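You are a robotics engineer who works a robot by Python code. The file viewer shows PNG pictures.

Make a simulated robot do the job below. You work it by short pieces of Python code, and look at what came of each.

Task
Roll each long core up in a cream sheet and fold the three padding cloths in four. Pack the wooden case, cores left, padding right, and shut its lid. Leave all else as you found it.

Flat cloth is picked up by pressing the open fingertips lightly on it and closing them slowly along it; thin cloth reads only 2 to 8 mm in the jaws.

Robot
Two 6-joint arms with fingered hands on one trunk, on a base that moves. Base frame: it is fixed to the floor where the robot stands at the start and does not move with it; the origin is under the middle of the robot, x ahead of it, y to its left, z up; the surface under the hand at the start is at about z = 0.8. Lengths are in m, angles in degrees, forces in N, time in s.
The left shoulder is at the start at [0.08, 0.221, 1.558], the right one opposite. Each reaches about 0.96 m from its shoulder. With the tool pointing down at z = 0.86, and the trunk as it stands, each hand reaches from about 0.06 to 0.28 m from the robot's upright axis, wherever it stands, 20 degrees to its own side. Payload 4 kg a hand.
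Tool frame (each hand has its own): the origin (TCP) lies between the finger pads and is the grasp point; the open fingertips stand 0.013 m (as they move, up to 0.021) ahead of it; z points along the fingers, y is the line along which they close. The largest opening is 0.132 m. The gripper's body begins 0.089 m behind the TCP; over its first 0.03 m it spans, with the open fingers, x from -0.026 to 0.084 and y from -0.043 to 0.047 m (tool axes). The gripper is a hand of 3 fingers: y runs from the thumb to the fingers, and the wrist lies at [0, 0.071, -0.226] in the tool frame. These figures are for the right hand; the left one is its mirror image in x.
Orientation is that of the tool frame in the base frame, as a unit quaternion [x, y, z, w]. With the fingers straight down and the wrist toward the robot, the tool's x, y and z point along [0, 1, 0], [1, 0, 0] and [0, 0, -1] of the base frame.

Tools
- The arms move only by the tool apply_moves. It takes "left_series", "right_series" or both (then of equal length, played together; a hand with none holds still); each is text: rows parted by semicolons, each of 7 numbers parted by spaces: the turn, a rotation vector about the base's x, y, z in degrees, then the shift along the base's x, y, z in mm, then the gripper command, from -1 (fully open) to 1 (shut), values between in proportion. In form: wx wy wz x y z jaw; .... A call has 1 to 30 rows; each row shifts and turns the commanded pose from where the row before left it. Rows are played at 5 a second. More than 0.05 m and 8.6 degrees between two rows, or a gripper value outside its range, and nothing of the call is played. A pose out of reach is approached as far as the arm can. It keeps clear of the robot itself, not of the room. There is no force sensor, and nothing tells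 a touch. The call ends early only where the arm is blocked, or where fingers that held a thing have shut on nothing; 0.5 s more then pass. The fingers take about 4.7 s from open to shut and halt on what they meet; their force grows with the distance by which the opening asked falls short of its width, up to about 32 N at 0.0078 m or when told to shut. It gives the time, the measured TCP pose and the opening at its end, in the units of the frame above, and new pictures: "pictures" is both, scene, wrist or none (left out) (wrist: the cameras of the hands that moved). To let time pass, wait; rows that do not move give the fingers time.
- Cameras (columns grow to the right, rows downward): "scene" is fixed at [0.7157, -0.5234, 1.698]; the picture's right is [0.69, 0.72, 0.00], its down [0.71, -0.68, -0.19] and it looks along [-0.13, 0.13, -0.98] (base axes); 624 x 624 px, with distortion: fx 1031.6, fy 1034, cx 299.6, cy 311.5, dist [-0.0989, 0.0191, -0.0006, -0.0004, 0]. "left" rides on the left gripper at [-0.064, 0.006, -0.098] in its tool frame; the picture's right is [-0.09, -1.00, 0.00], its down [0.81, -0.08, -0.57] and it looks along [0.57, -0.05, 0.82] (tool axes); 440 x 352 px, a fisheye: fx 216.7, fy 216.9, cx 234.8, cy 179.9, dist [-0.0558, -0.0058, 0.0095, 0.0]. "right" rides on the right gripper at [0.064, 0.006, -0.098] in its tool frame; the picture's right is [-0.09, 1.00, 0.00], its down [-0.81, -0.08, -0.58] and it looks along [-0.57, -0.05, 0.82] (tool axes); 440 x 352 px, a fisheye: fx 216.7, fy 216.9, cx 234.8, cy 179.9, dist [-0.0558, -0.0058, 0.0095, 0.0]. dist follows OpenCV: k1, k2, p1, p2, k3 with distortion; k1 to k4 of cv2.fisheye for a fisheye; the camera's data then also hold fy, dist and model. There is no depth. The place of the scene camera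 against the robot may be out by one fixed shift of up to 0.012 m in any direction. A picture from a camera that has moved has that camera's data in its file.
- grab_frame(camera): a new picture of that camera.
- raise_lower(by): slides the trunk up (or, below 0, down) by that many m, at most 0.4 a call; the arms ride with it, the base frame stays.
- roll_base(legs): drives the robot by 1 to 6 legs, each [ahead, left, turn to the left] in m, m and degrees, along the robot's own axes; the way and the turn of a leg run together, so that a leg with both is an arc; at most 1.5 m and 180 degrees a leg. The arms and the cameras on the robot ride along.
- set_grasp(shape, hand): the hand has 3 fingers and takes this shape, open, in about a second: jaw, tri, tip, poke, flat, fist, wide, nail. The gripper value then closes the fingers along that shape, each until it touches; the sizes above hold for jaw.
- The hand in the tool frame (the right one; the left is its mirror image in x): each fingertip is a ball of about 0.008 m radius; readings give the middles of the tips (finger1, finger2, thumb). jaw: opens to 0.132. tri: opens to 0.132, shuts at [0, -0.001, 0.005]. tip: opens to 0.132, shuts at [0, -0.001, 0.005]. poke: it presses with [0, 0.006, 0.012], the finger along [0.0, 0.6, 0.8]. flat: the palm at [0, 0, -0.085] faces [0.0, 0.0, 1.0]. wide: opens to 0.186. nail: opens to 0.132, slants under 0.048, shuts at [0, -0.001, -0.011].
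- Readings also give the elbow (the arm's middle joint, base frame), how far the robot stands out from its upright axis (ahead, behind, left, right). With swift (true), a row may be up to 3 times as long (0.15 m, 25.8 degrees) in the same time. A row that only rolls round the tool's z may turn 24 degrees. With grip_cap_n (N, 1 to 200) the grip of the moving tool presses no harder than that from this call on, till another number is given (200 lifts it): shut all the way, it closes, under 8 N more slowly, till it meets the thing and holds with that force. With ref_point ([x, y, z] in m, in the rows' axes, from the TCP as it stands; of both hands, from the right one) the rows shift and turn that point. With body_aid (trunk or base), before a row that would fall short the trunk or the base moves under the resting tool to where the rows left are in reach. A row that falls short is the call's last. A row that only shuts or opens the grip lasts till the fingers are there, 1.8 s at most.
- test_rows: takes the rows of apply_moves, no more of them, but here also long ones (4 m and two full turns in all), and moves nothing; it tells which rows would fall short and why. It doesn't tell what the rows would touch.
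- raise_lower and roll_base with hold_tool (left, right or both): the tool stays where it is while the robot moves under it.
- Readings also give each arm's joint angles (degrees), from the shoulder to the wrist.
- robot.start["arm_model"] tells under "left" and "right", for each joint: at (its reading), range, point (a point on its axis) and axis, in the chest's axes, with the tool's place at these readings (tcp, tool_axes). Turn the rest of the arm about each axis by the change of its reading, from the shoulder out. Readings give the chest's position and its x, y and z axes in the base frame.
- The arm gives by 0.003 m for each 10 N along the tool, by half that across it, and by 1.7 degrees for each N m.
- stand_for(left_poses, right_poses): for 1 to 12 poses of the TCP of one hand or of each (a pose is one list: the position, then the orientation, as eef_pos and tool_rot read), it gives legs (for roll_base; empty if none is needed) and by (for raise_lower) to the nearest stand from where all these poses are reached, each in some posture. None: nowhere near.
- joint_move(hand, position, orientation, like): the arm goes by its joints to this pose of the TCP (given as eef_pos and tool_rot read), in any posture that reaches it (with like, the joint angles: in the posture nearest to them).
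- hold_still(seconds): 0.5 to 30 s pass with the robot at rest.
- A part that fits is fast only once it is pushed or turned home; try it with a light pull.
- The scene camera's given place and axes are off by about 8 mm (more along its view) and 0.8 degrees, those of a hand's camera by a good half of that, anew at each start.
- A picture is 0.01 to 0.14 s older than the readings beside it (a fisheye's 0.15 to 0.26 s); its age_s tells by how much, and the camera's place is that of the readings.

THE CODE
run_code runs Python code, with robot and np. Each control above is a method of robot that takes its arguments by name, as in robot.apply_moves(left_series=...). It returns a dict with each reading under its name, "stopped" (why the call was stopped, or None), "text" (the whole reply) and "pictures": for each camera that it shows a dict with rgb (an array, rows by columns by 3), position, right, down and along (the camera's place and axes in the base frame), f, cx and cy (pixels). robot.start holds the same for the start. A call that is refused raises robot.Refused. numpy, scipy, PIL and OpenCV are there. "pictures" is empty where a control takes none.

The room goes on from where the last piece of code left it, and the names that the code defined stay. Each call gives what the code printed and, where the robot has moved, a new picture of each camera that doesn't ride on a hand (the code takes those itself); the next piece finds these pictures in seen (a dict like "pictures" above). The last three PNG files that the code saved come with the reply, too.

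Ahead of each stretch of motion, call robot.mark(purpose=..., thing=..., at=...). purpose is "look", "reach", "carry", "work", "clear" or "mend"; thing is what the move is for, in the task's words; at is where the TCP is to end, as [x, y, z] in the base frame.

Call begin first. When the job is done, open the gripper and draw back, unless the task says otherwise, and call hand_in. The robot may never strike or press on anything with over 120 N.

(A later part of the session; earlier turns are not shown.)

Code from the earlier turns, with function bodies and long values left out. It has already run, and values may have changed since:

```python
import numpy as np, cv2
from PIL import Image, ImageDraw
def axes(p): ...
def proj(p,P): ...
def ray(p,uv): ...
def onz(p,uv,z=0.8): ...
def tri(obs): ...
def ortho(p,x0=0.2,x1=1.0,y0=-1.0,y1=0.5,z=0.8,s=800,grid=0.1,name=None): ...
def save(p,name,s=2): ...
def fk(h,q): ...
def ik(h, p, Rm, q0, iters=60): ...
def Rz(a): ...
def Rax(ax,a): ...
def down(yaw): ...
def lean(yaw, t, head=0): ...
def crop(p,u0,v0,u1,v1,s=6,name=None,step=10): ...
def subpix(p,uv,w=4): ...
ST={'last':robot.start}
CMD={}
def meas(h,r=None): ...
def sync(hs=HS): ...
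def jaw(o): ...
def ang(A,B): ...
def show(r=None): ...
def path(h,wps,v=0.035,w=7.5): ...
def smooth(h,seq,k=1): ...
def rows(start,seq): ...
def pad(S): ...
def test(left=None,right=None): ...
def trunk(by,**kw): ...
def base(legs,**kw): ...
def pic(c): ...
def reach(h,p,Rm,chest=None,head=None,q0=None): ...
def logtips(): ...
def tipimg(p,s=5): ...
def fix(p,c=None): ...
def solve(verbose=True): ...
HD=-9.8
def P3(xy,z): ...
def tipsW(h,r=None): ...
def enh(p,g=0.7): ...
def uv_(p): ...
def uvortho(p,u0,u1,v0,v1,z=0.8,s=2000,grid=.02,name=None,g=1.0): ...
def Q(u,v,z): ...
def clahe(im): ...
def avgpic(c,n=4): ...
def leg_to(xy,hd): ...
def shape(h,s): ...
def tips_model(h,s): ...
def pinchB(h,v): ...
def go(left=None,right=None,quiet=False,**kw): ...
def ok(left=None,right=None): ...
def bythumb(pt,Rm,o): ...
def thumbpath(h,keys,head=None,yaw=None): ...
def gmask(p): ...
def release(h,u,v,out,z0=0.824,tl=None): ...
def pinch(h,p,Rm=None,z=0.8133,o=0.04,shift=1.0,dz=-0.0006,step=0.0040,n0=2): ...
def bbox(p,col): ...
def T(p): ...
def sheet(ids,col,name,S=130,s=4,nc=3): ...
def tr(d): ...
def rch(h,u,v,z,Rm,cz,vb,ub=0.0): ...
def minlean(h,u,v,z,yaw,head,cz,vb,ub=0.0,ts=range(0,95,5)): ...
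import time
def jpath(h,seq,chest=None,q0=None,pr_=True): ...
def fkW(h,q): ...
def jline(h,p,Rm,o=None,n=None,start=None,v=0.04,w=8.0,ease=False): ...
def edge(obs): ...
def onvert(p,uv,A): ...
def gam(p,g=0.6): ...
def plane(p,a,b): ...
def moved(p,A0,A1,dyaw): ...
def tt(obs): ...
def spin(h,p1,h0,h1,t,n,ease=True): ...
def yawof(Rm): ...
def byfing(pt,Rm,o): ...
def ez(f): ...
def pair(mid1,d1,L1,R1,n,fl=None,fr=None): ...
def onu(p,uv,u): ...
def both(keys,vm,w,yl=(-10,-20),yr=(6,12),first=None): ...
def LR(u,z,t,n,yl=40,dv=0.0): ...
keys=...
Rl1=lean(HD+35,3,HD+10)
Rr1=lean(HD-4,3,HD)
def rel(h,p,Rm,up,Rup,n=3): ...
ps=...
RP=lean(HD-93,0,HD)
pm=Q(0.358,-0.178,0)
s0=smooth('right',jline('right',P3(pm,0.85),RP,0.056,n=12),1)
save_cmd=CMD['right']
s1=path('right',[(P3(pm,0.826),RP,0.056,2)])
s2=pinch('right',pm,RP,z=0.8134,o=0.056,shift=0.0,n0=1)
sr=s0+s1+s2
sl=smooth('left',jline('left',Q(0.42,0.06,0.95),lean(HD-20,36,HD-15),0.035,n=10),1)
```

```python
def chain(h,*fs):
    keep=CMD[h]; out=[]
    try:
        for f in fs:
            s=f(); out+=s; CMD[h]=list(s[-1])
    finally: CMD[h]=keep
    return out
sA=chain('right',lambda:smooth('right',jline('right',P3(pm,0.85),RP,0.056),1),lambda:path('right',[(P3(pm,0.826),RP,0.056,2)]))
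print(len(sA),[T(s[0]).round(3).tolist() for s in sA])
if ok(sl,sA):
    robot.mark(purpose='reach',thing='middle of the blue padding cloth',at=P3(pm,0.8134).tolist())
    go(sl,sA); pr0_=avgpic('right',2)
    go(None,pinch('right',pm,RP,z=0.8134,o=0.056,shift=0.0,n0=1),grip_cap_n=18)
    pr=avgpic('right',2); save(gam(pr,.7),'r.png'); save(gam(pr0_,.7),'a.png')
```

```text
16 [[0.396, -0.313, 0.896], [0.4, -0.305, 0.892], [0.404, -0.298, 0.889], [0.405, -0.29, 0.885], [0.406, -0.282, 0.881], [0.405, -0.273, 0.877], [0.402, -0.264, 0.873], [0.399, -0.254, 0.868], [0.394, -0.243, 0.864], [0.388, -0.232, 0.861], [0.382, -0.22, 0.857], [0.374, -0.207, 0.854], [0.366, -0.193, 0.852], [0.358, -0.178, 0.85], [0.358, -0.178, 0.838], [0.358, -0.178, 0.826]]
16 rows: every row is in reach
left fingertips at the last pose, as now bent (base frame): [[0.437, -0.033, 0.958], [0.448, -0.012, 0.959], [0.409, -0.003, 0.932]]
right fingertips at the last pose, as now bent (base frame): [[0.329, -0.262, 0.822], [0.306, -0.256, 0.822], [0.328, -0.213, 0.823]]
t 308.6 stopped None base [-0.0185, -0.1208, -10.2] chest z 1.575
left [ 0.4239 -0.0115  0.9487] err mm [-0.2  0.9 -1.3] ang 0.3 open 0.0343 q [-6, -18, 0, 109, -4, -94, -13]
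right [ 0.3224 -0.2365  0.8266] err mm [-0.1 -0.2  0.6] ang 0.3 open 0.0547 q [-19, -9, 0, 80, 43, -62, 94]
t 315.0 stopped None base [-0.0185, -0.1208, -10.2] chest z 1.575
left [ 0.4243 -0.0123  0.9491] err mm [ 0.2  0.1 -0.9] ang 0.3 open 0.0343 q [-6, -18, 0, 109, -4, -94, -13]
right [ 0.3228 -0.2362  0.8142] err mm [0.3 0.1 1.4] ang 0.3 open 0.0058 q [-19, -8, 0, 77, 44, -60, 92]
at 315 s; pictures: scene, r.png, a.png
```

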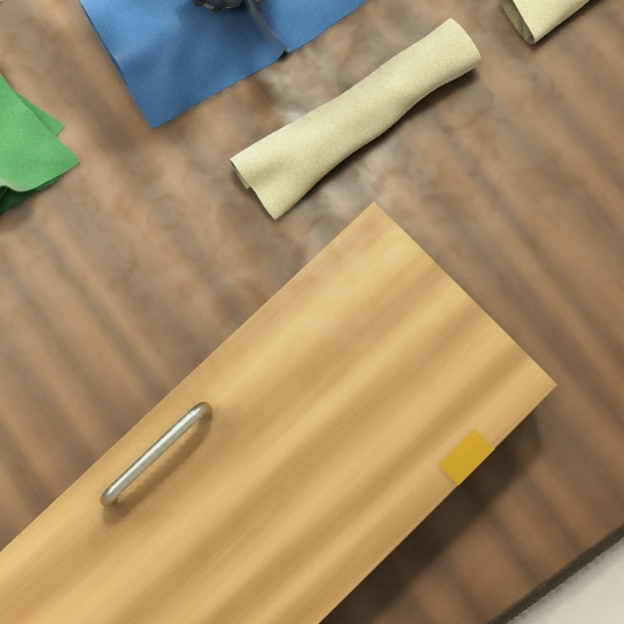

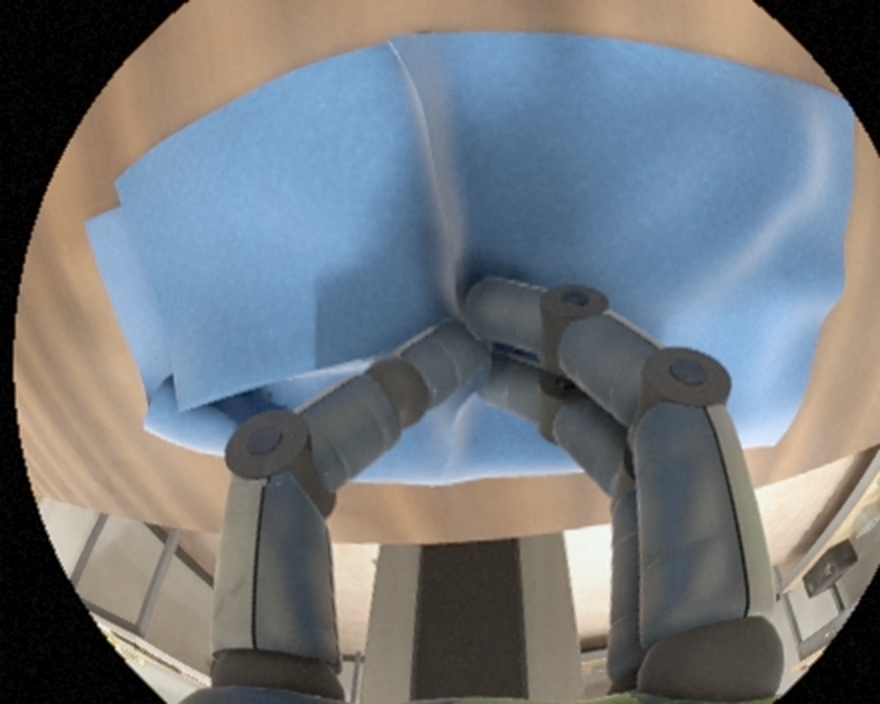

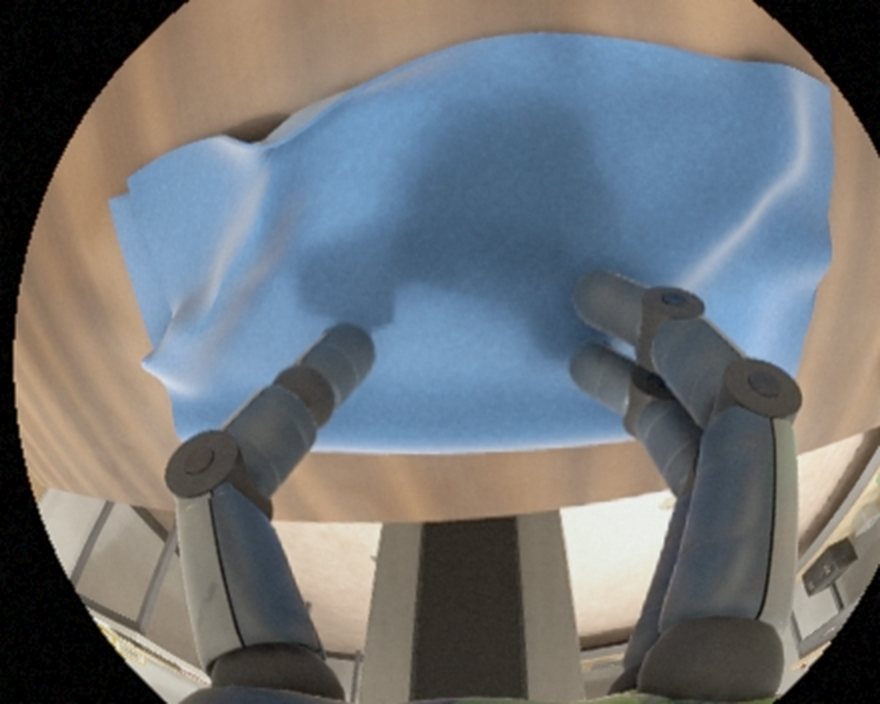

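```python
A=[uvortho(p,0.25,0.48,-0.36,0.0,z=0.805,s=3000,grid=.02) for p in (pr0_,pr)]; Image.fromarray(np.vstack(A)).save('o.png')
crop(gam(avgpic('scene',3),.8),60,0,400,140,4,'b.png'); pl=avgpic('left',2); save(gam(pl,.7),'l.png')
```

```text
at 315 s; pictures: o.png, b.png, l.png
```

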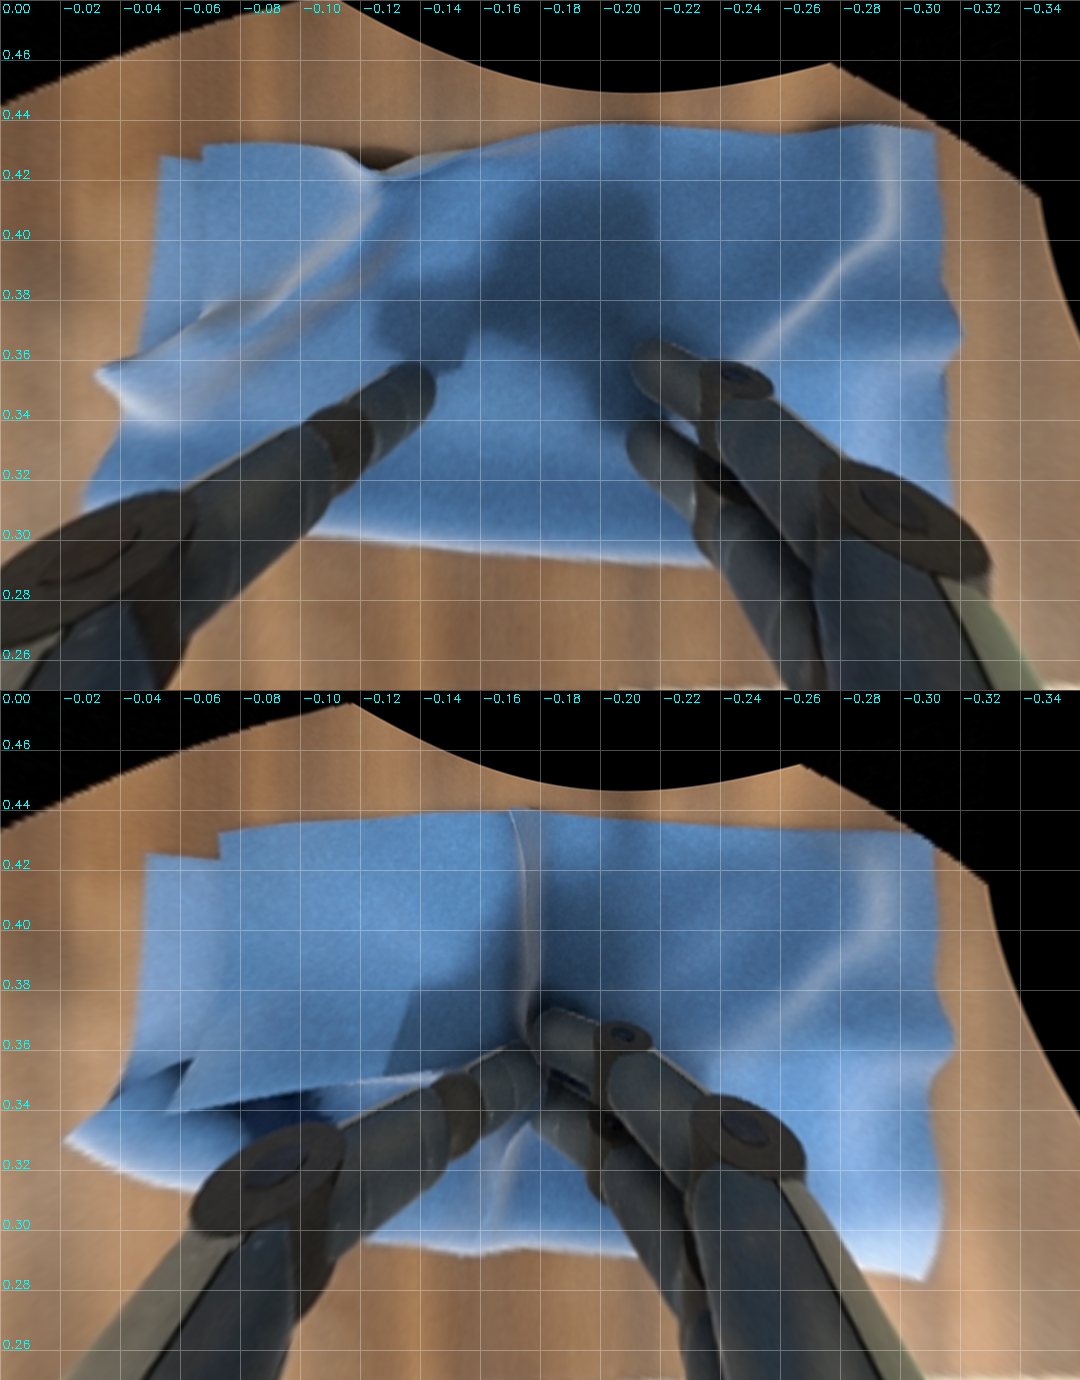

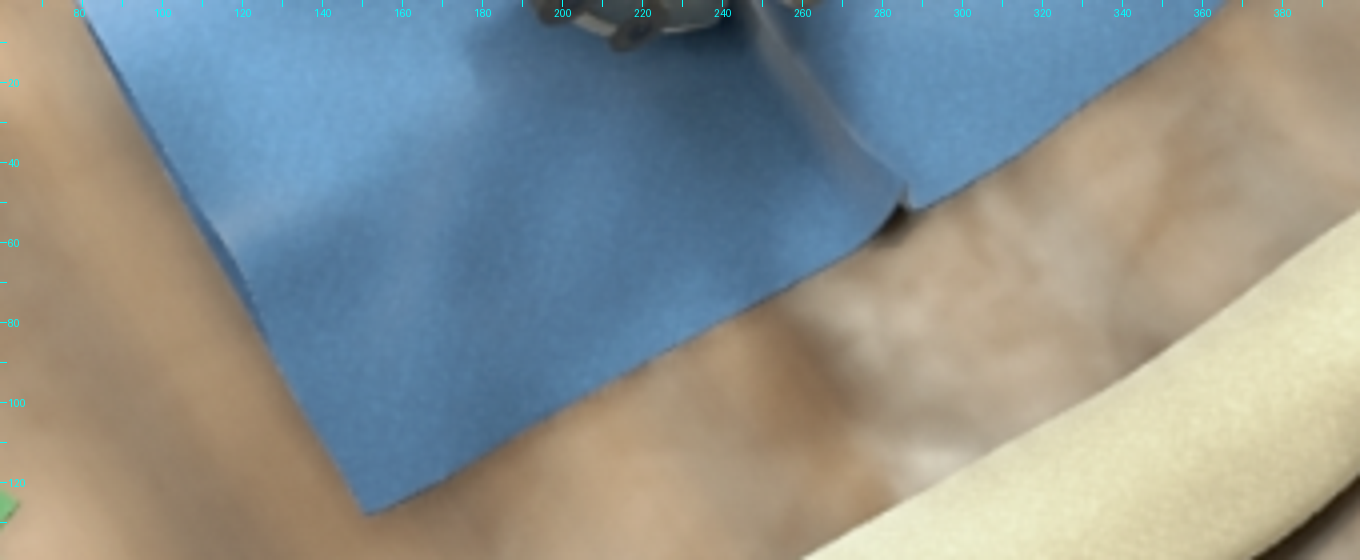

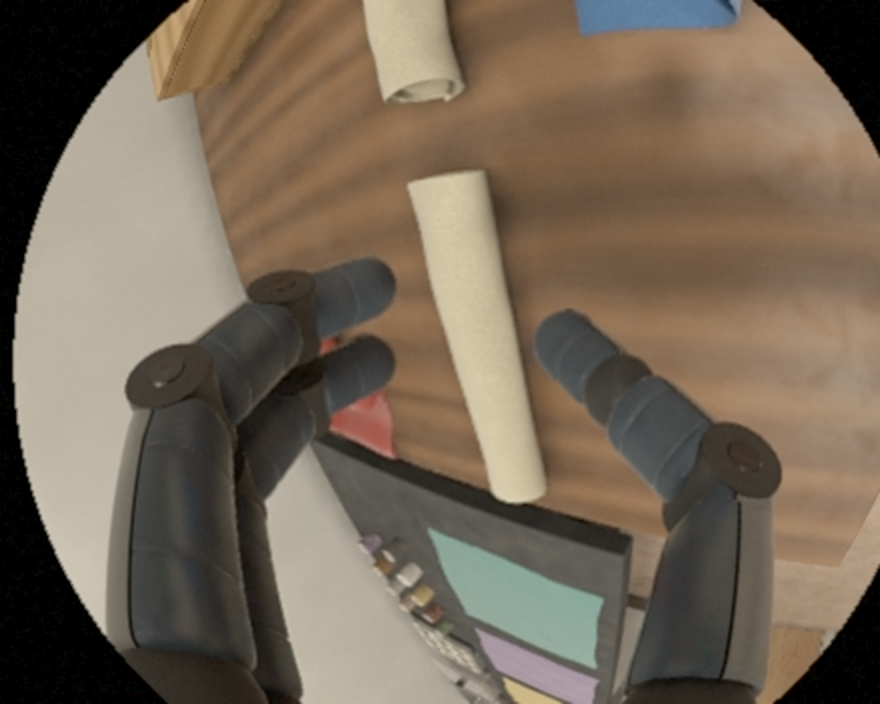

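```python
y=RP[:,1].copy()
p0=CMD['right'][0]; CMD['right'][2]=0.004
pm2=Q(0.318,-0.174,0)
s=path('right',[(P3(p0-0.013*y,0.813),RP,0.031,6),(P3(p0-0.013*y,0.832),None,None,2),(P3(pm2,0.838),None,0.066,5)])
robot.mark(purpose='mend',thing='second fold of the blue padding cloth',at=P3(pm2,0.838).tolist())
go(None,s); pr=avgpic('right',3); save(gam(pr,.7),'r.png'); uvortho(pr,0.25,0.48,-0.36,0.0,z=0.805,s=3000,grid=.02,name='o.png'); print(ST['last']['right_fingertips'],[T(t).round(4) for t in tipsW('right')])
```

```text
t 318.2 stopped None base [-0.0185, -0.1208, -10.2] chest z 1.575
left [ 0.4241 -0.0123  0.9493] err mm [ 0.   0.1 -0.7] ang 0.3 open 0.0343 q [-6, -18, 0, 109, -4, -94, -13]
right [ 0.2839 -0.2257  0.8394] err mm [ 0.2 -0.1  1.4] ang 0.3 open 0.065 q [-23, -15, 0, 88, 42, -61, 98]
[[0.0113, 0.0414, 0.0053], [-0.0118, 0.04, 0.005], [0.0001, -0.0422, 0.0034]] [array([ 0.3275, -0.216 ,  0.834 ]), array([ 0.3045, -0.2135,  0.8343]), array([ 0.3203, -0.1319,  0.8361])]
at 318 s; pictures: scene, r.png, o.png
```

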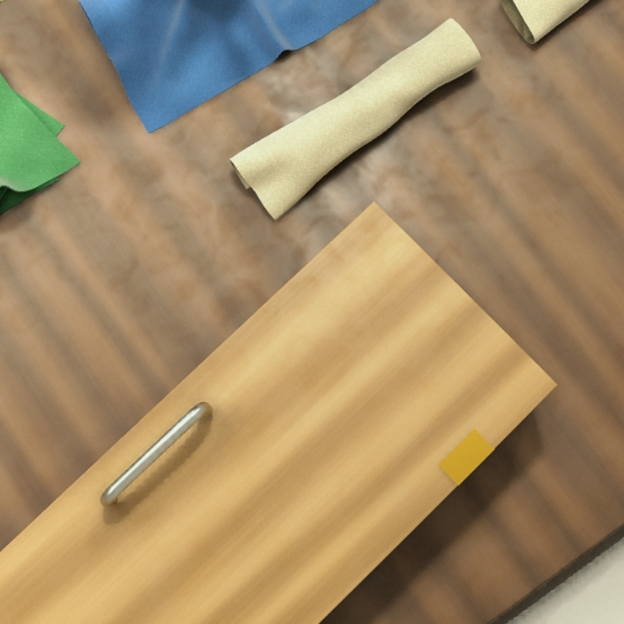

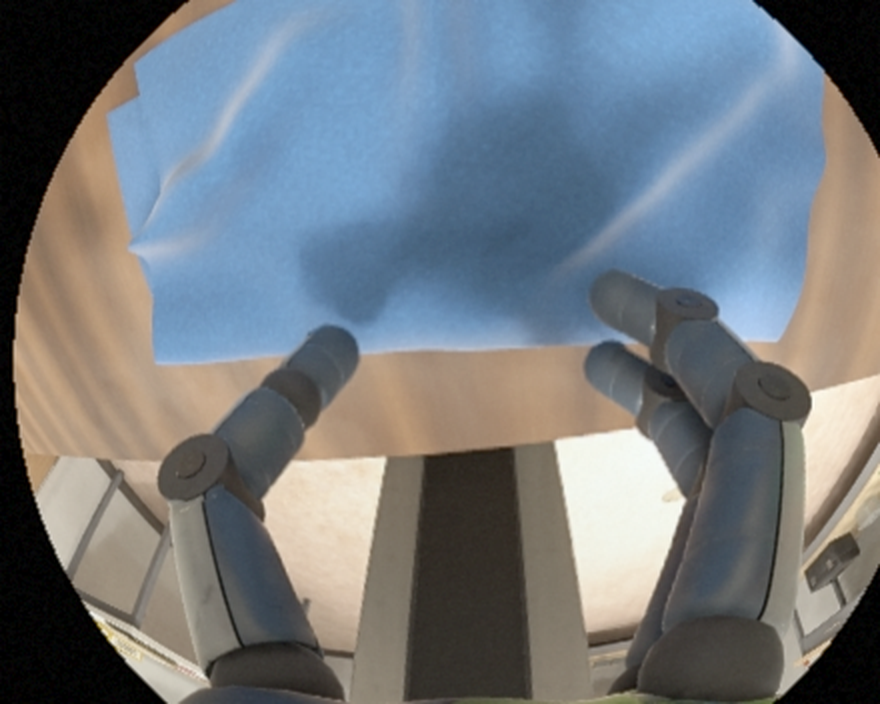

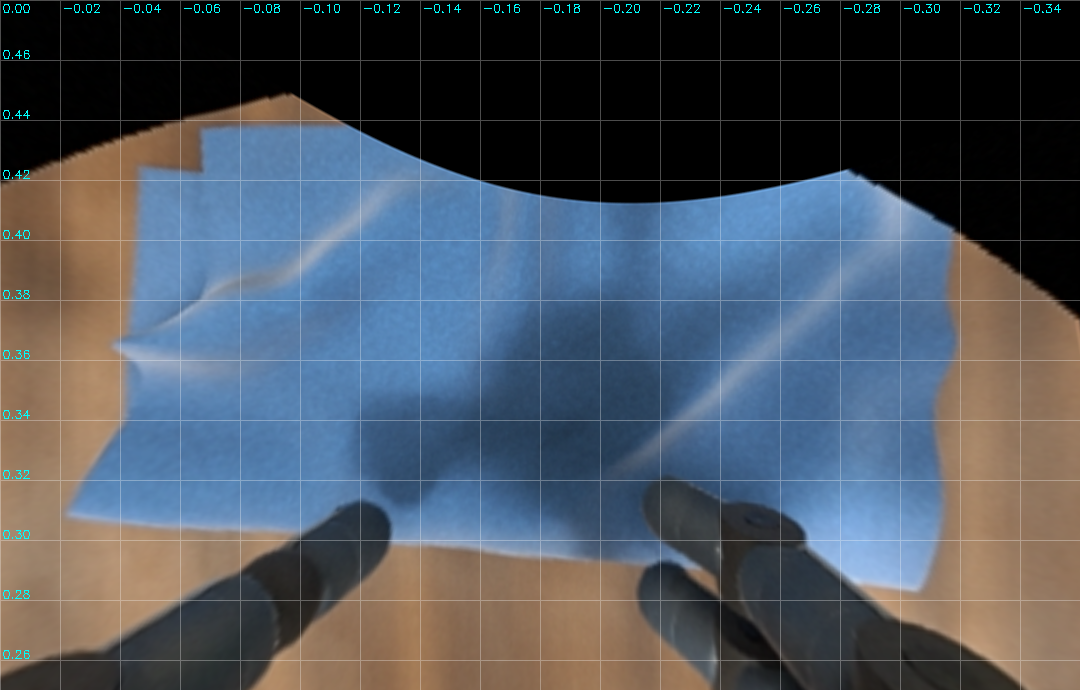

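```python
RP2=lean(HD-94,0.8,HD-94); pm2=Q(0.320,-0.171,0)
s=pinch('right',pm2,RP2,z=0.8122,o=0.064,shift=0.7,n0=2,step=0.004)
robot.mark(purpose='reach',thing='middle of the blue padding cloth',at=P3(pm2,0.812).tolist())
go(None,s,grip_cap_n=18); pr=avgpic('right',3); save(gam(pr,.7),'r.png'); uvortho(pr,0.25,0.48,-0.36,0.0,z=0.805,s=3000,grid=.02,name='o.png')
```

```text
t 322.8 stopped None base [-0.0185, -0.1208, -10.2] chest z 1.575
left [ 0.424  -0.0121  0.9492] err mm [-0.1  0.3 -0.8] ang 0.3 open 0.0343 q [-6, -18, 0, 109, -4, -94, -13]
right [ 0.2822 -0.2436  0.8146] err mm [1.2 0.4 3. ] ang 0.4 open 0.0137 q [-19, -14, 0, 83, 43, -59, 93]
at 323 s; pictures: scene, r.png, o.png
```

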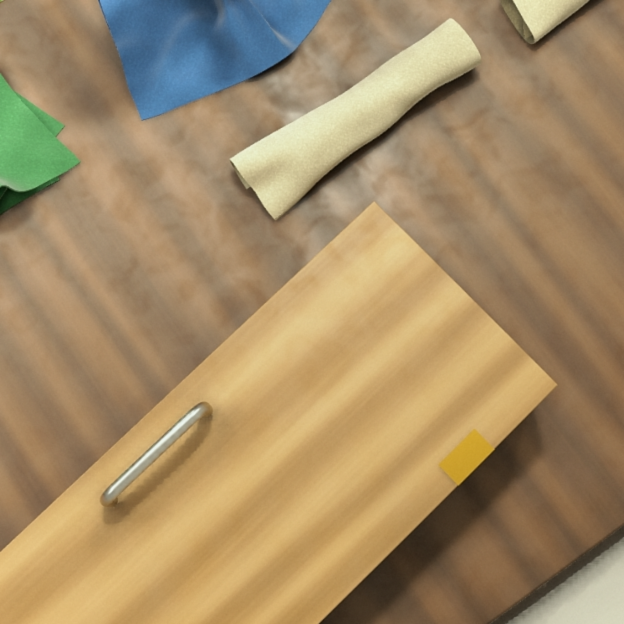

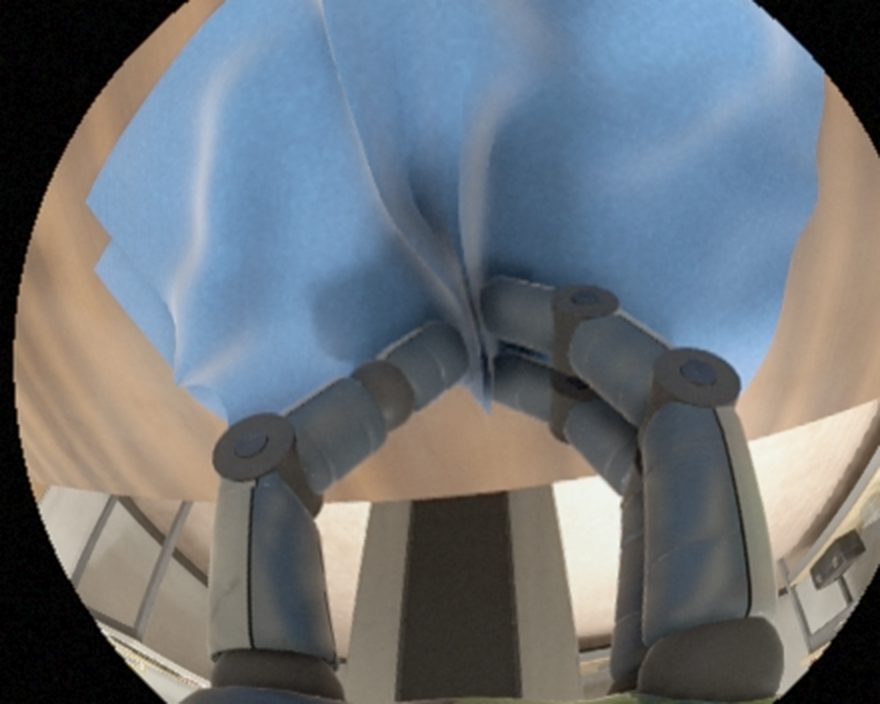

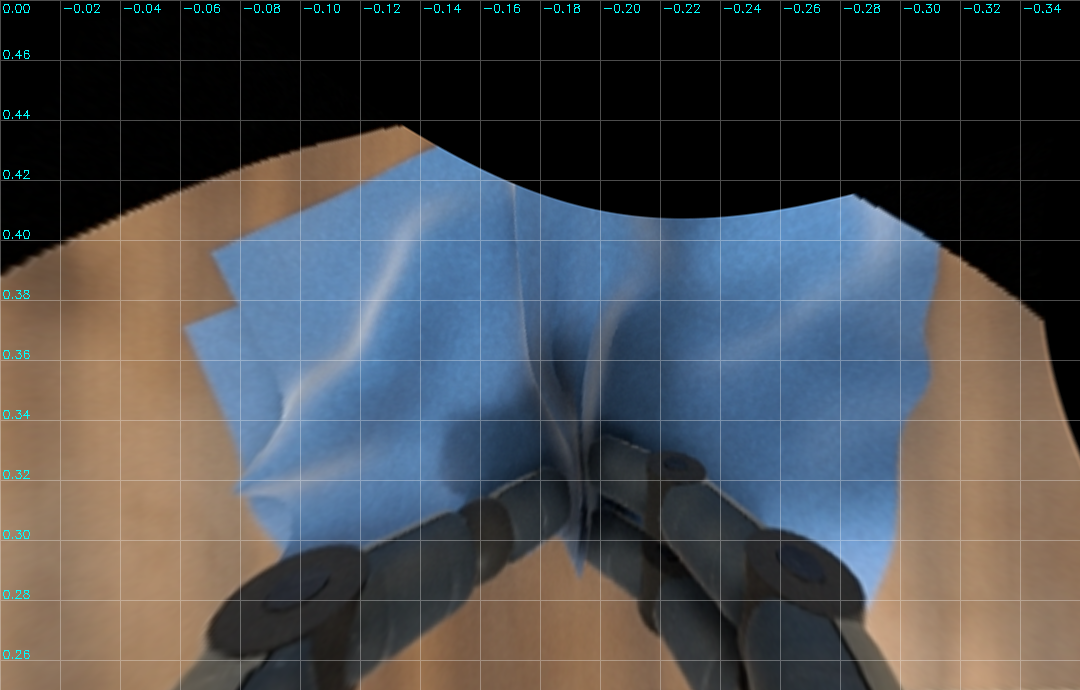

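```python
p0=CMD['right'][0]
s=smooth('right',path('right',[(P3(p0,0.83),RP2,0.0,2),(Q(0.325,-0.185,0.875),lean(HD-94,14,HD),None,4)]),1)
if ok(None,s):
    robot.mark(purpose='work',thing='second fold of the blue padding cloth',at=s[-1][0].tolist())
    go(None,s); pr=avgpic('right',3); save(gam(pr,.7),'r.png'); crop(gam(avgpic('scene',3),.8),60,0,400,140,4,'b.png')
```

```text
6 rows: every row is in reach
right fingertips at the last pose, as now bent (base frame): [[0.299, -0.249, 0.876], [0.276, -0.245, 0.87], [0.292, -0.229, 0.876]]
t 324.6 stopped None base [-0.0185, -0.1208, -10.2] chest z 1.575
left [ 0.4239 -0.0124  0.9494] err mm [-0.2 -0.  -0.6] ang 0.3 open 0.0343 q [-6, -18, 0, 109, -4, -94, -13]
right [ 0.2893 -0.238   0.8768] err mm [ 0.5 -0.4  1.8] ang 0.3 open 0.0113 q [-25, -24, 0, 100, 39, -50, 95]
at 325 s; pictures: scene, r.png, b.png
```

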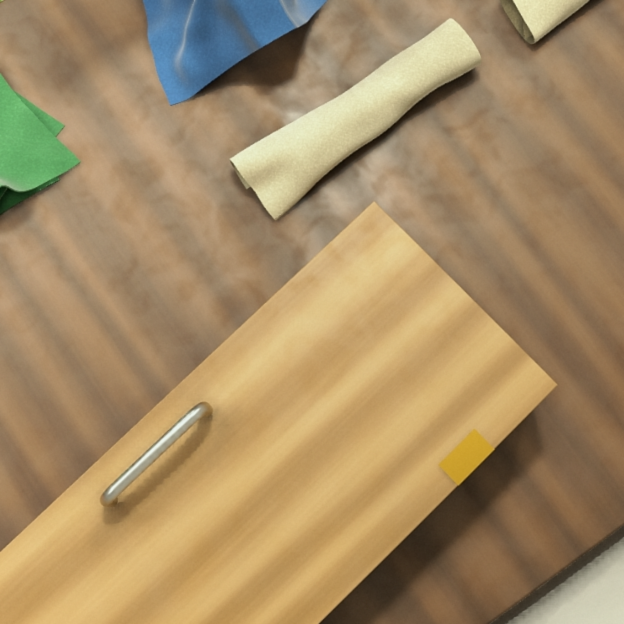

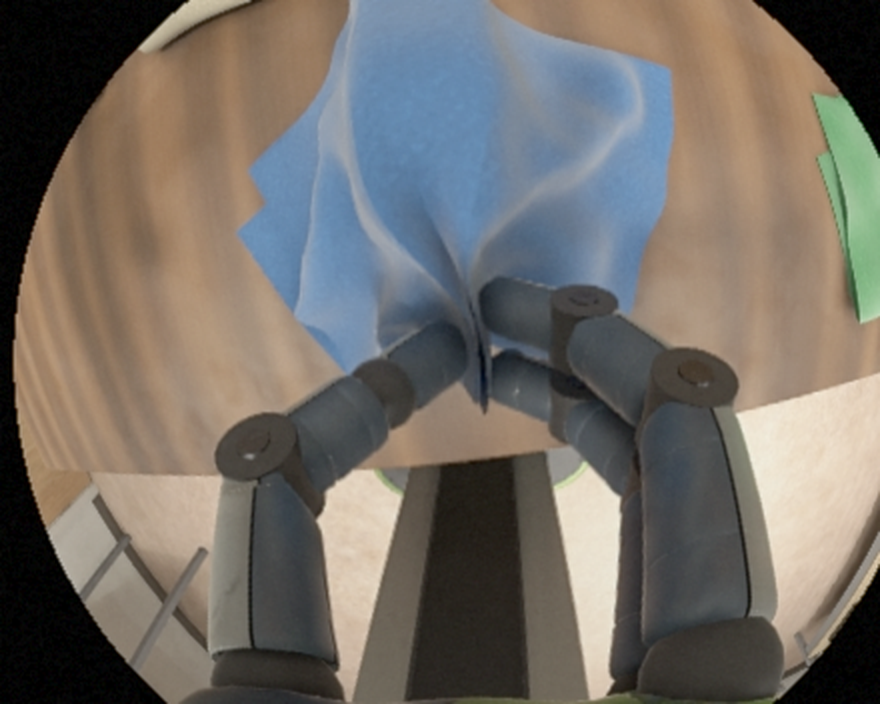

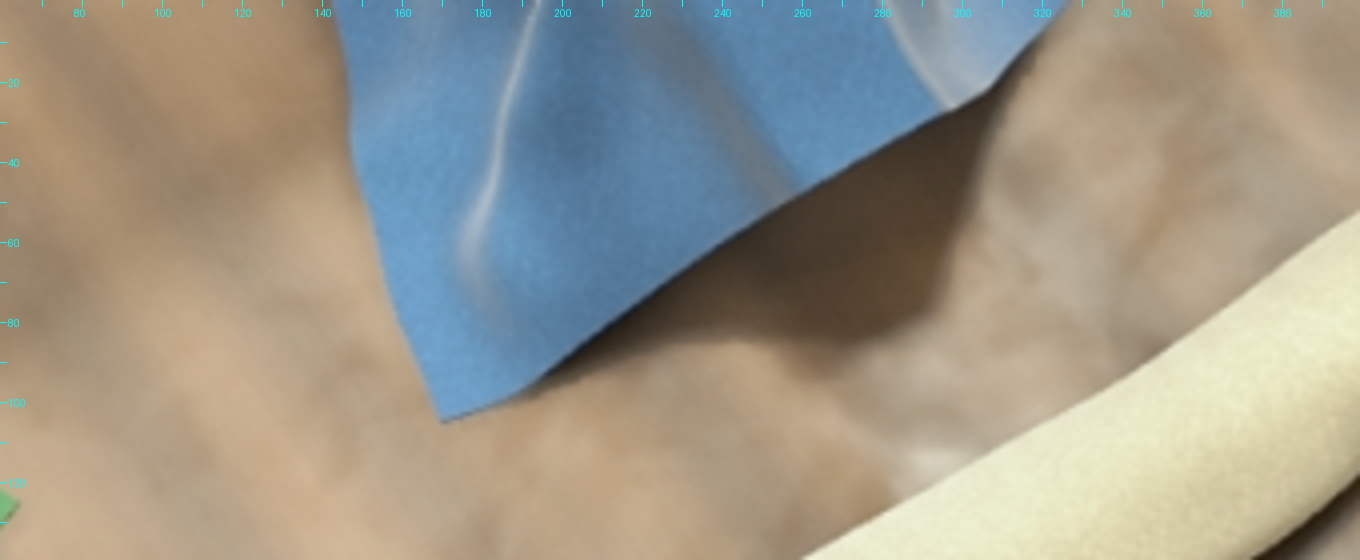

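```python
s=smooth('right',path('right',[(Q(0.335,-0.172,0.965),lean(HD-94,24,HD),None,5)]),1)
if ok(None,s):
    robot.mark(purpose='work',thing='second fold of the blue padding cloth',at=s[-1][0].tolist())
    go(None,s); pr=avgpic('right',3); save(gam(pr,.7),'r.png'); pl=avgpic('left',2); save(gam(pl,.7),'l.png')
```

```text
5 rows: every row is in reach
right fingertips at the last pose, as now bent (base frame): [[0.311, -0.239, 0.967], [0.29, -0.234, 0.959], [0.304, -0.218, 0.966]]
t 326.2 stopped None base [-0.0185, -0.1208, -10.2] chest z 1.575
left [ 0.4239 -0.0124  0.9494] err mm [-0.2 -0.  -0.6] ang 0.3 open 0.0343 q [-6, -18, 0, 109, -4, -94, -13]
right [ 0.301  -0.227   0.9665] err mm [ 0.2 -0.5  1.5] ang 0.2 open 0.0107 q [-32, -30, 0, 116, 30, -47, 104]
at 329 s; pictures: scene, r.png, l.png
```

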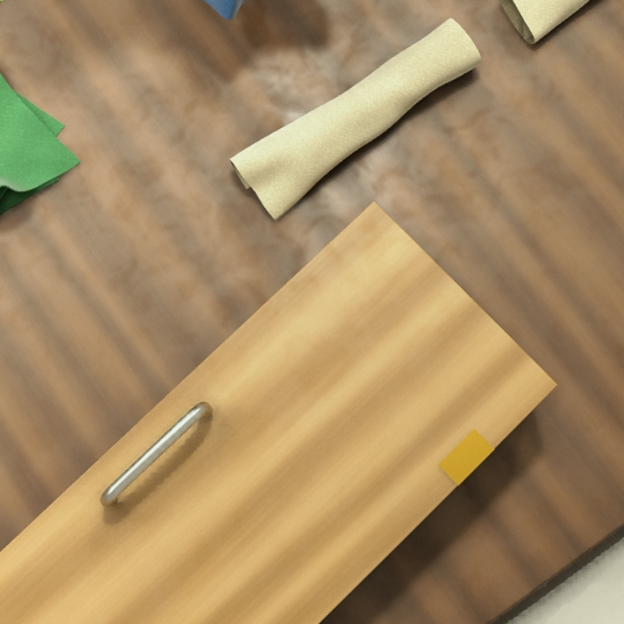

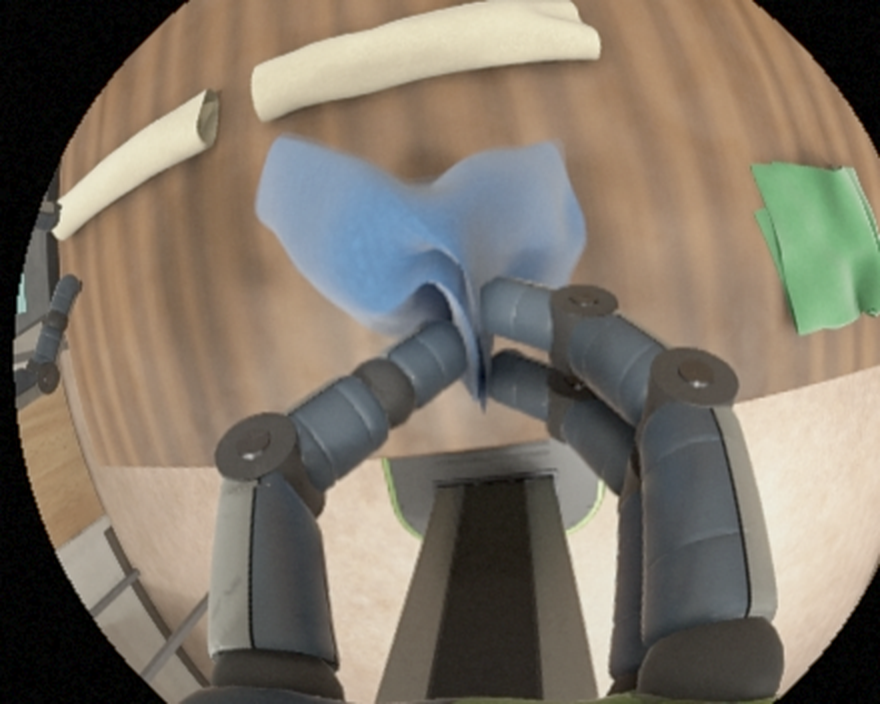

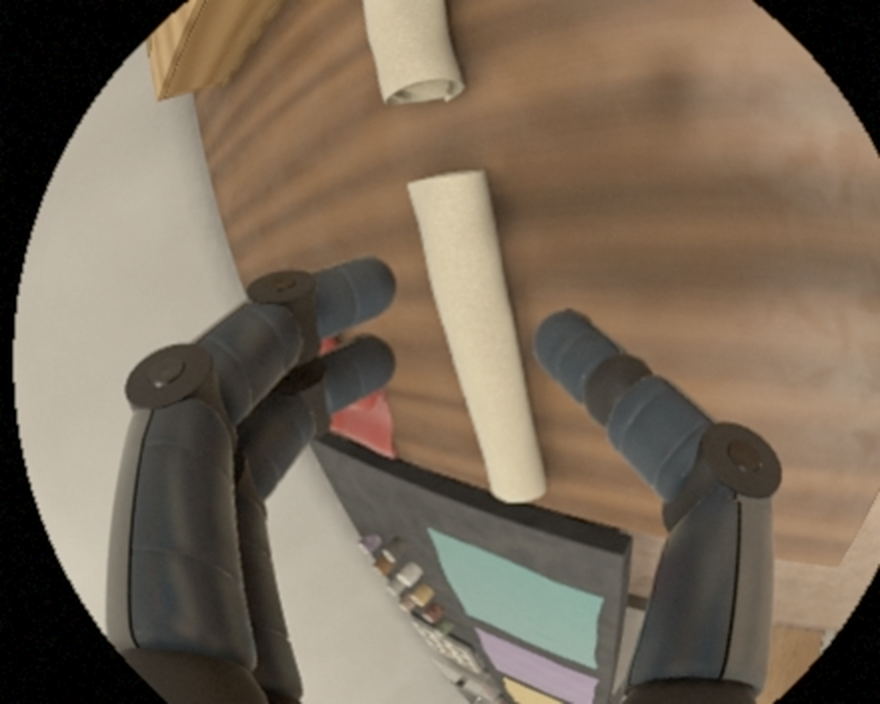

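```python
sr=spin('right',Q(0.405,-0.19,0.995),0,-56,0,12)
RE=lean(HD+30,62,HD-60)
sl=smooth('left',jline('left',Q(0.39,-0.16,0.885)-0.10*RE[:,2],RE,0.07,n=12),2)
for h,s in (('left',sl),('right',sr)):
    j=jpath(h,s,pr_=False); print([np.round(q).astype(int).tolist() for q,e in j[::4]+j[-1:]],round(max(e for q,e in j),3))
print([T(s[0]).round(2).tolist() for s in sl], max(ang(a[1],b[1]) for a,b in zip(sl[:-1],sl[1:])))
if ok(sl,sr):
    robot.mark(purpose='mend',thing='second fold of the blue padding cloth',at=sl[-1][0].tolist())
    go(sl,sr)
```

```text
[[-5, -17, 0, 106, 2, -95, -13], [-1, -17, 0, 98, 24, -96, -11], [3, -16, 0, 90, 46, -97, -10], [6, -16, 0, 84, 63, -98, -9]] 0.0
[[-32, -29, 0, 115, 27, -46, 108], [-37, -25, 0, 115, 2, -43, 144], [-41, -18, 0, 112, -22, -52, 172], [-41, -14, 0, 110, -30, -59, 172]] 0.094
[[0.41, 0.05, 0.94], [0.4, 0.03, 0.93], [0.39, 0.02, 0.92], [0.38, 0.0, 0.91], [0.37, -0.01, 0.91], [0.36, -0.03, 0.91], [0.36, -0.04, 0.91], [0.35, -0.05, 0.91], [0.35, -0.06, 0.91], [0.35, -0.07, 0.92], [0.35, -0.08, 0.93], [0.35, -0.08, 0.93]] 6.402200085665943
12 rows: right hand would fall short: row 9, 10, 11 (row 9: joint 6 at its end (1 is at the shoulder); short by 0.005 m and 5.0 degrees; another posture of the arm reaches the last pose; with body_aid the robot looks for a place from which the rows are in reach)
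left fingertips at the last pose, as now bent (base frame): [[0.353, -0.141, 0.939], [0.349, -0.131, 0.918], [0.302, -0.153, 0.929]]
right fingertips at the last pose, as now bent (base frame): [[0.363, -0.271, 0.998], [0.356, -0.251, 0.988], [0.376, -0.254, 0.996]]
at 329 s; pictures: scene
```

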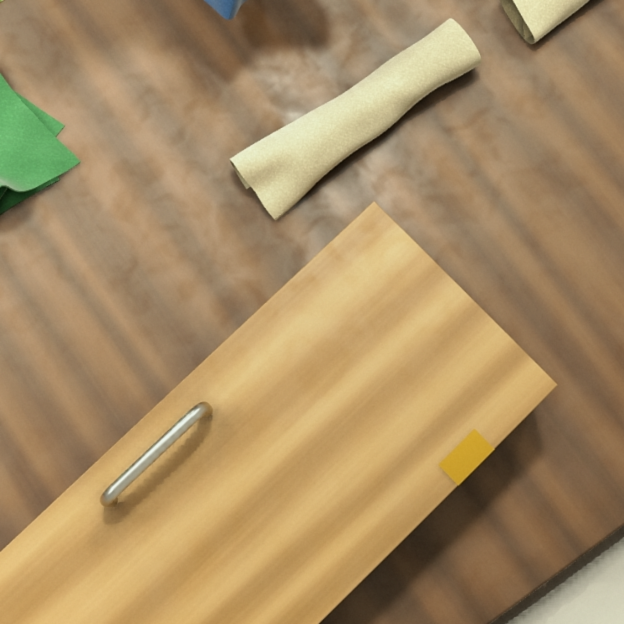

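```python
pl=avgpic('left',3); pr=avgpic('right',3); save(gam(pr,.7),'r.png'); save(gam(pl,.7),'l.png')
```

```text
at 329 s; pictures: r.png, l.png
```

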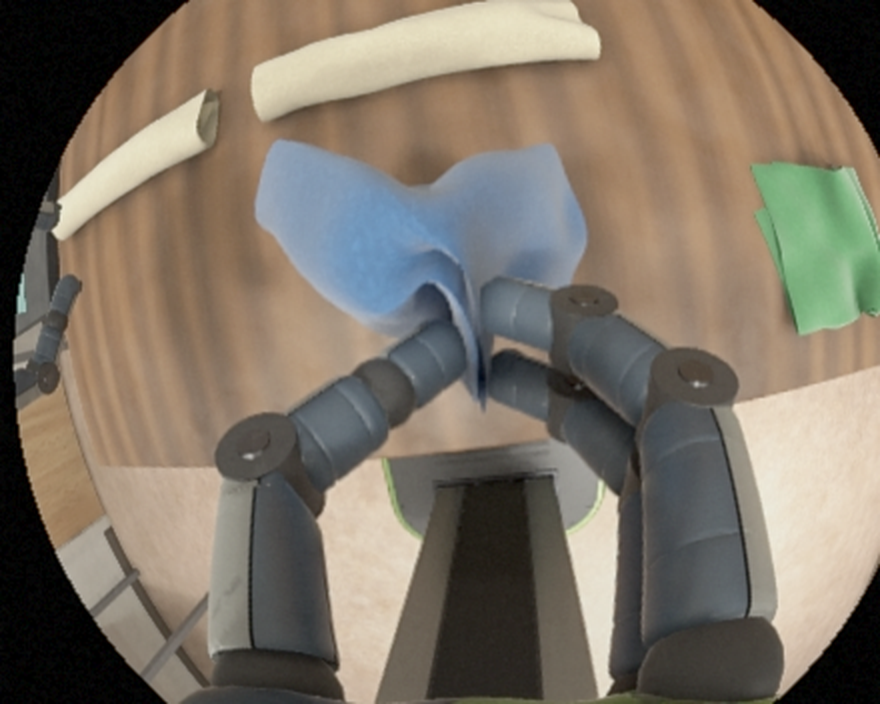

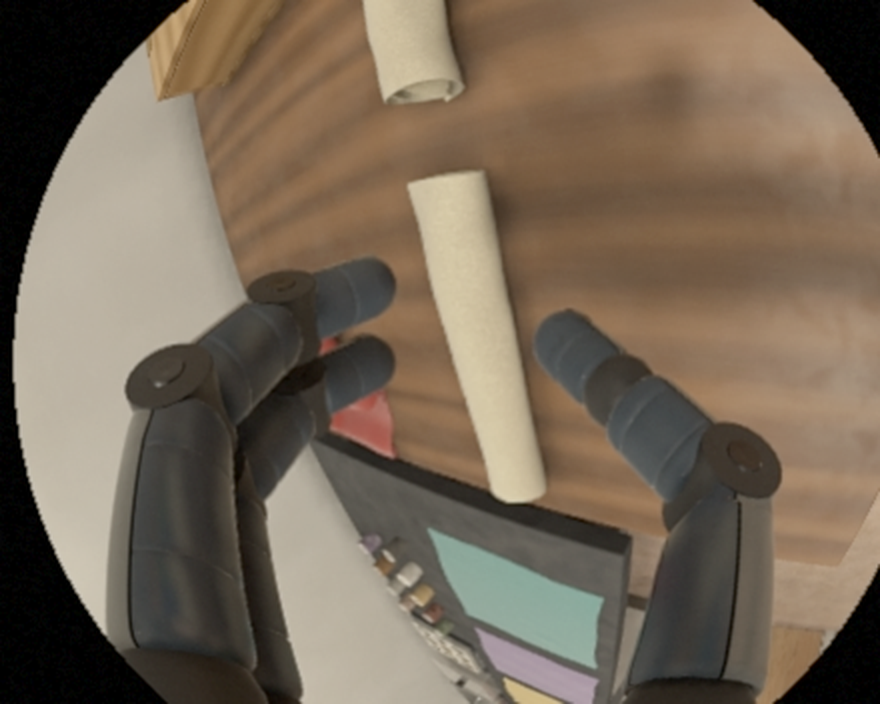

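```python
q0=ST['last']['right_joint angles']
for yaw in (-125,-140,-150):
    for t,hd_ in ((10,yaw+90),(0,0),(15,yaw-90),(30,yaw-90),(45,yaw-90)):
        out=[]
        for P in ((0.41,-0.22,0.99),(0.41,-0.28,0.96),(0.37,-0.32,0.83)):
            q,e=reach('right',Q(*P),lean(HD+yaw,t,HD+hd_),q0=q0); out.append('%s %.3f'%(np.round(q[4:]).astype(int).tolist(),e))
        print(yaw,t,out)
```

```text
-125 10 ['[19, -61, 135] 0.000', '[28, -61, 120] 0.000', '[41, -47, 94] 0.000']
-125 0 ['[28, -70, 134] 0.000', '[34, -71, 121] 0.000', '[42, -59, 98] 0.000']
-125 15 ['[39, -81, 135] 0.000', '[41, -84, 124] 0.000', '[45, -73, 102] 0.000']
-125 30 ['[48, -90, 137] 0.000', '[48, -93, 127] 0.000', '[48, -82, 105] 0.000']
-125 45 ['[57, -96, 139] 0.000', '[54, -99, 130] 0.000', '[51, -84, 101] 0.000']
-140 10 ['[5, -57, 157] 0.000', '[15, -54, 141] 0.000', '[31, -36, 117] 0.000']
-140 0 ['[18, -63, 151] 0.000', '[26, -62, 137] 0.000', '[39, -48, 113] 0.000']
-140 15 ['[34, -72, 147] 0.000', '[39, -74, 135] 0.000', '[46, -63, 112] 0.000']
-140 30 ['[47, -80, 146] 0.000', '[48, -84, 136] 0.000', '[51, -75, 113] 0.000']
-140 45 ['[57, -86, 147] 0.000', '[57, -91, 137] 0.000', '[56, -81, 111] 0.000']
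-150 10 ['[-5, -57, 172] 0.002', '[5, -51, 157] 0.000', '[18, -30, 139] 0.000']
-150 0 ['[10, -60, 165] 0.000', '[19, -57, 150] 0.000', '[34, -41, 126] 0.000']
-150 15 ['[29, -66, 157] 0.000', '[35, -68, 144] 0.000', '[45, -56, 120] 0.000']
-150 30 ['[44, -73, 153] 0.000', '[47, -77, 142] 0.000', '[53, -69, 118] 0.000']
-150 45 ['[57, -80, 152] 0.000', '[58, -84, 142] 0.000', '[59, -77, 116] 0.000']
at 329 s; pictures: none, as the robot has not moved
```

```python
sr=smooth('right',path('right',[(Q(0.41,-0.21,0.995),lean(HD-145,8,HD-55),None,12)]),2)
RE=lean(HD+35,62,HD-55)
sl=smooth('left',jline('left',Q(0.40,-0.19,0.885)-0.11*RE[:,2],RE,0.07,n=12),2)
if ok(sl,sr):
    robot.mark(purpose='mend',thing='second fold of the blue padding cloth',at=sl[-1][0].tolist())
    go(sl,sr); time.sleep(1.0)
    pl=avgpic('left',3); pr=avgpic('right',3); save(gam(pr,.7),'r.png'); save(gam(pl,.7),'l.png')
```

```text
12 rows: every row is in reach
left fingertips at the last pose, as now bent (base frame): [[0.347, -0.165, 0.944], [0.342, -0.155, 0.923], [0.297, -0.182, 0.934]]
right fingertips at the last pose, as now bent (base frame): [[0.366, -0.292, 0.994], [0.355, -0.271, 0.991], [0.377, -0.273, 0.995]]
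t 331.5 stopped None base [-0.0185, -0.1208, -10.2] chest z 1.575
left [ 0.3205 -0.1665  0.9359] err mm [ 0.   0.9 -0.7] ang 0.2 open 0.0691 q [-1, -20, 0, 87, 68, -88, -5]
right [ 0.3684 -0.2774  0.9967] err mm [ 0.1 -0.7  1.7] ang 0.4 open 0.0106 q [-25, -16, 0, 115, 0, -58, 167]
at 333 s; pictures: scene, r.png, l.png
```

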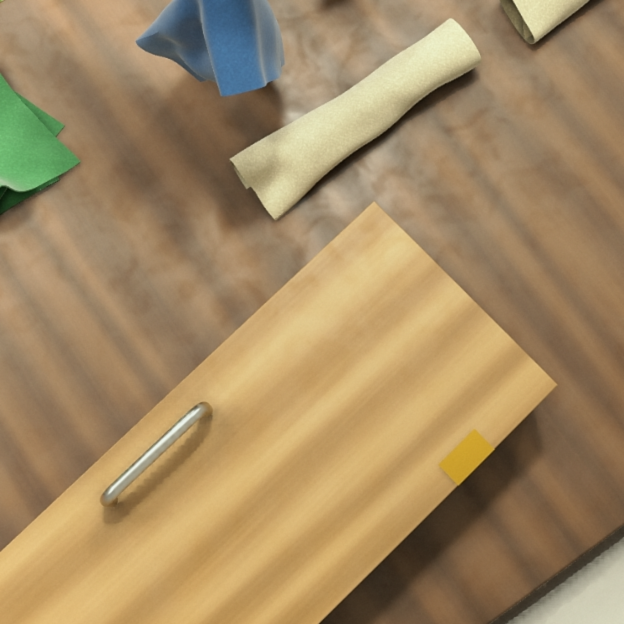

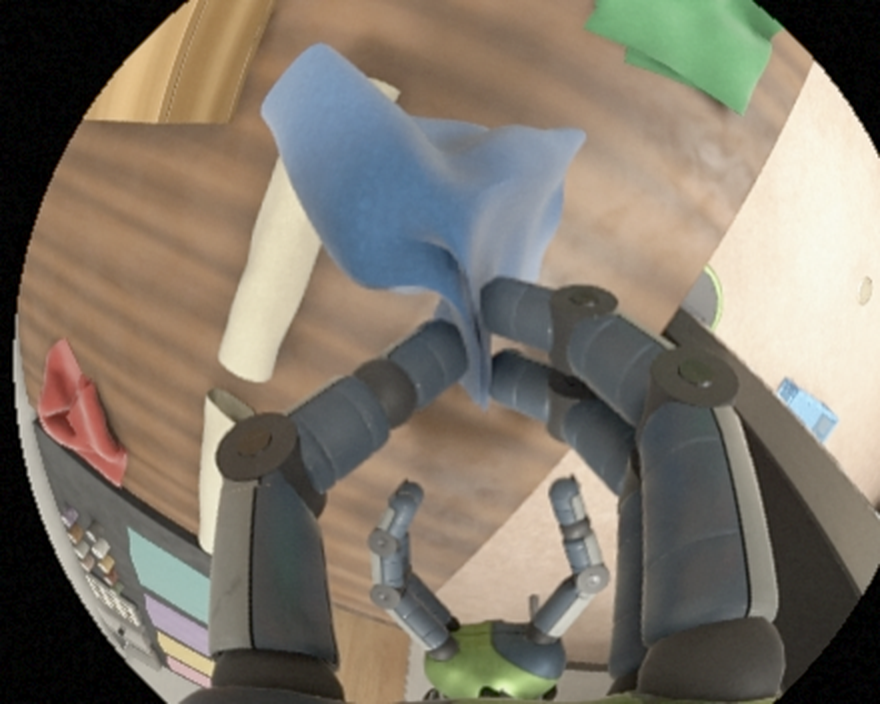

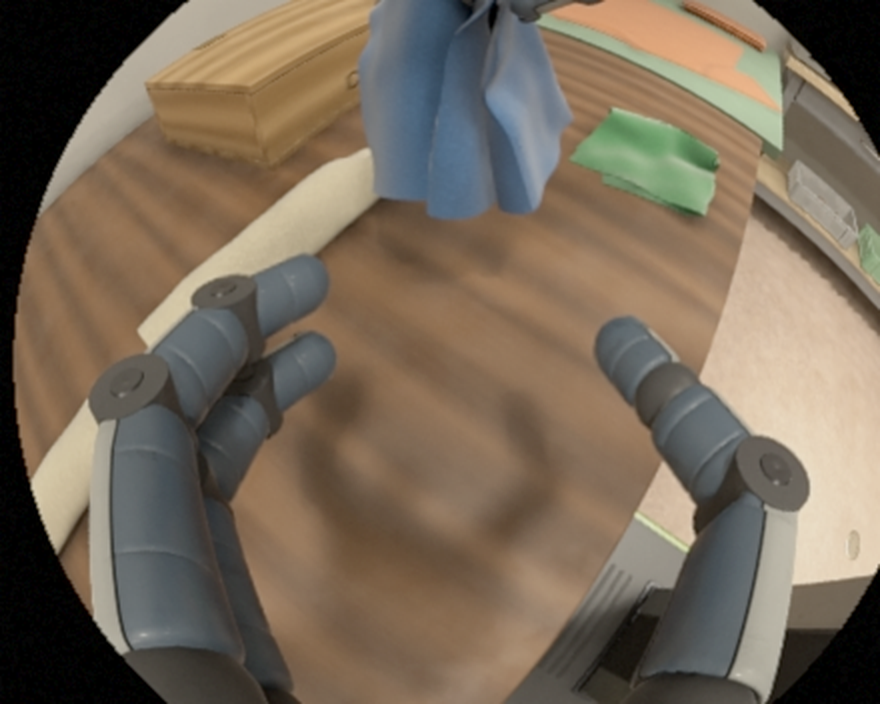

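```python
pl=avgpic('left',4); crop(gam(pl,.7),165,0,305,125,8,'a.png'); ps=avgpic('scene',3); crop(gam(ps,.7),120,0,310,115,5,'b.png')
A2=meas('right')[0]; v=fix(pl)
for uv in [(228,108),(258,106)]:
    d=ray(v,uv)[0]
    for t in np.arange(0.18,0.27,0.02):
        X=v['position']+t*d; print(uv,round(t,2),T(X).round(3),np.linalg.norm(X-A2).round(3),proj(fix(pr),X).round(0),proj(fix(ps),X).round(0))
PLE=pl
```

```text
(228, 108) 0.18 [ 0.39  -0.169  0.905] 0.103 [232. 176.] [259. -45.]
(228, 108) 0.2 [ 0.398 -0.181  0.891] 0.111 [231. 158.] [253. -23.]
(228, 108) 0.22 [ 0.407 -0.192  0.876] 0.122 [230. 141.] [248.  -1.]
(228, 108) 0.24 [ 0.415 -0.204  0.862] 0.135 [229. 126.] [242.  21.]
(228, 108) 0.26 [ 0.423 -0.216  0.848] 0.149 [228. 111.] [237.  42.]
(258, 106) 0.18 [ 0.371 -0.184  0.909] 0.1 [256. 175.] [231. -55.]
(258, 106) 0.2 [ 0.377 -0.198  0.895] 0.108 [257. 156.] [223. -34.]
(258, 106) 0.22 [ 0.383 -0.211  0.881] 0.118 [258. 139.] [215. -13.]
(258, 106) 0.24 [ 0.389 -0.224  0.868] 0.131 [258. 123.] [207.   8.]
(258, 106) 0.26 [ 0.395 -0.238  0.854] 0.146 [259. 108.] [199.  28.]
at 333 s; pictures: a.png, b.png
```

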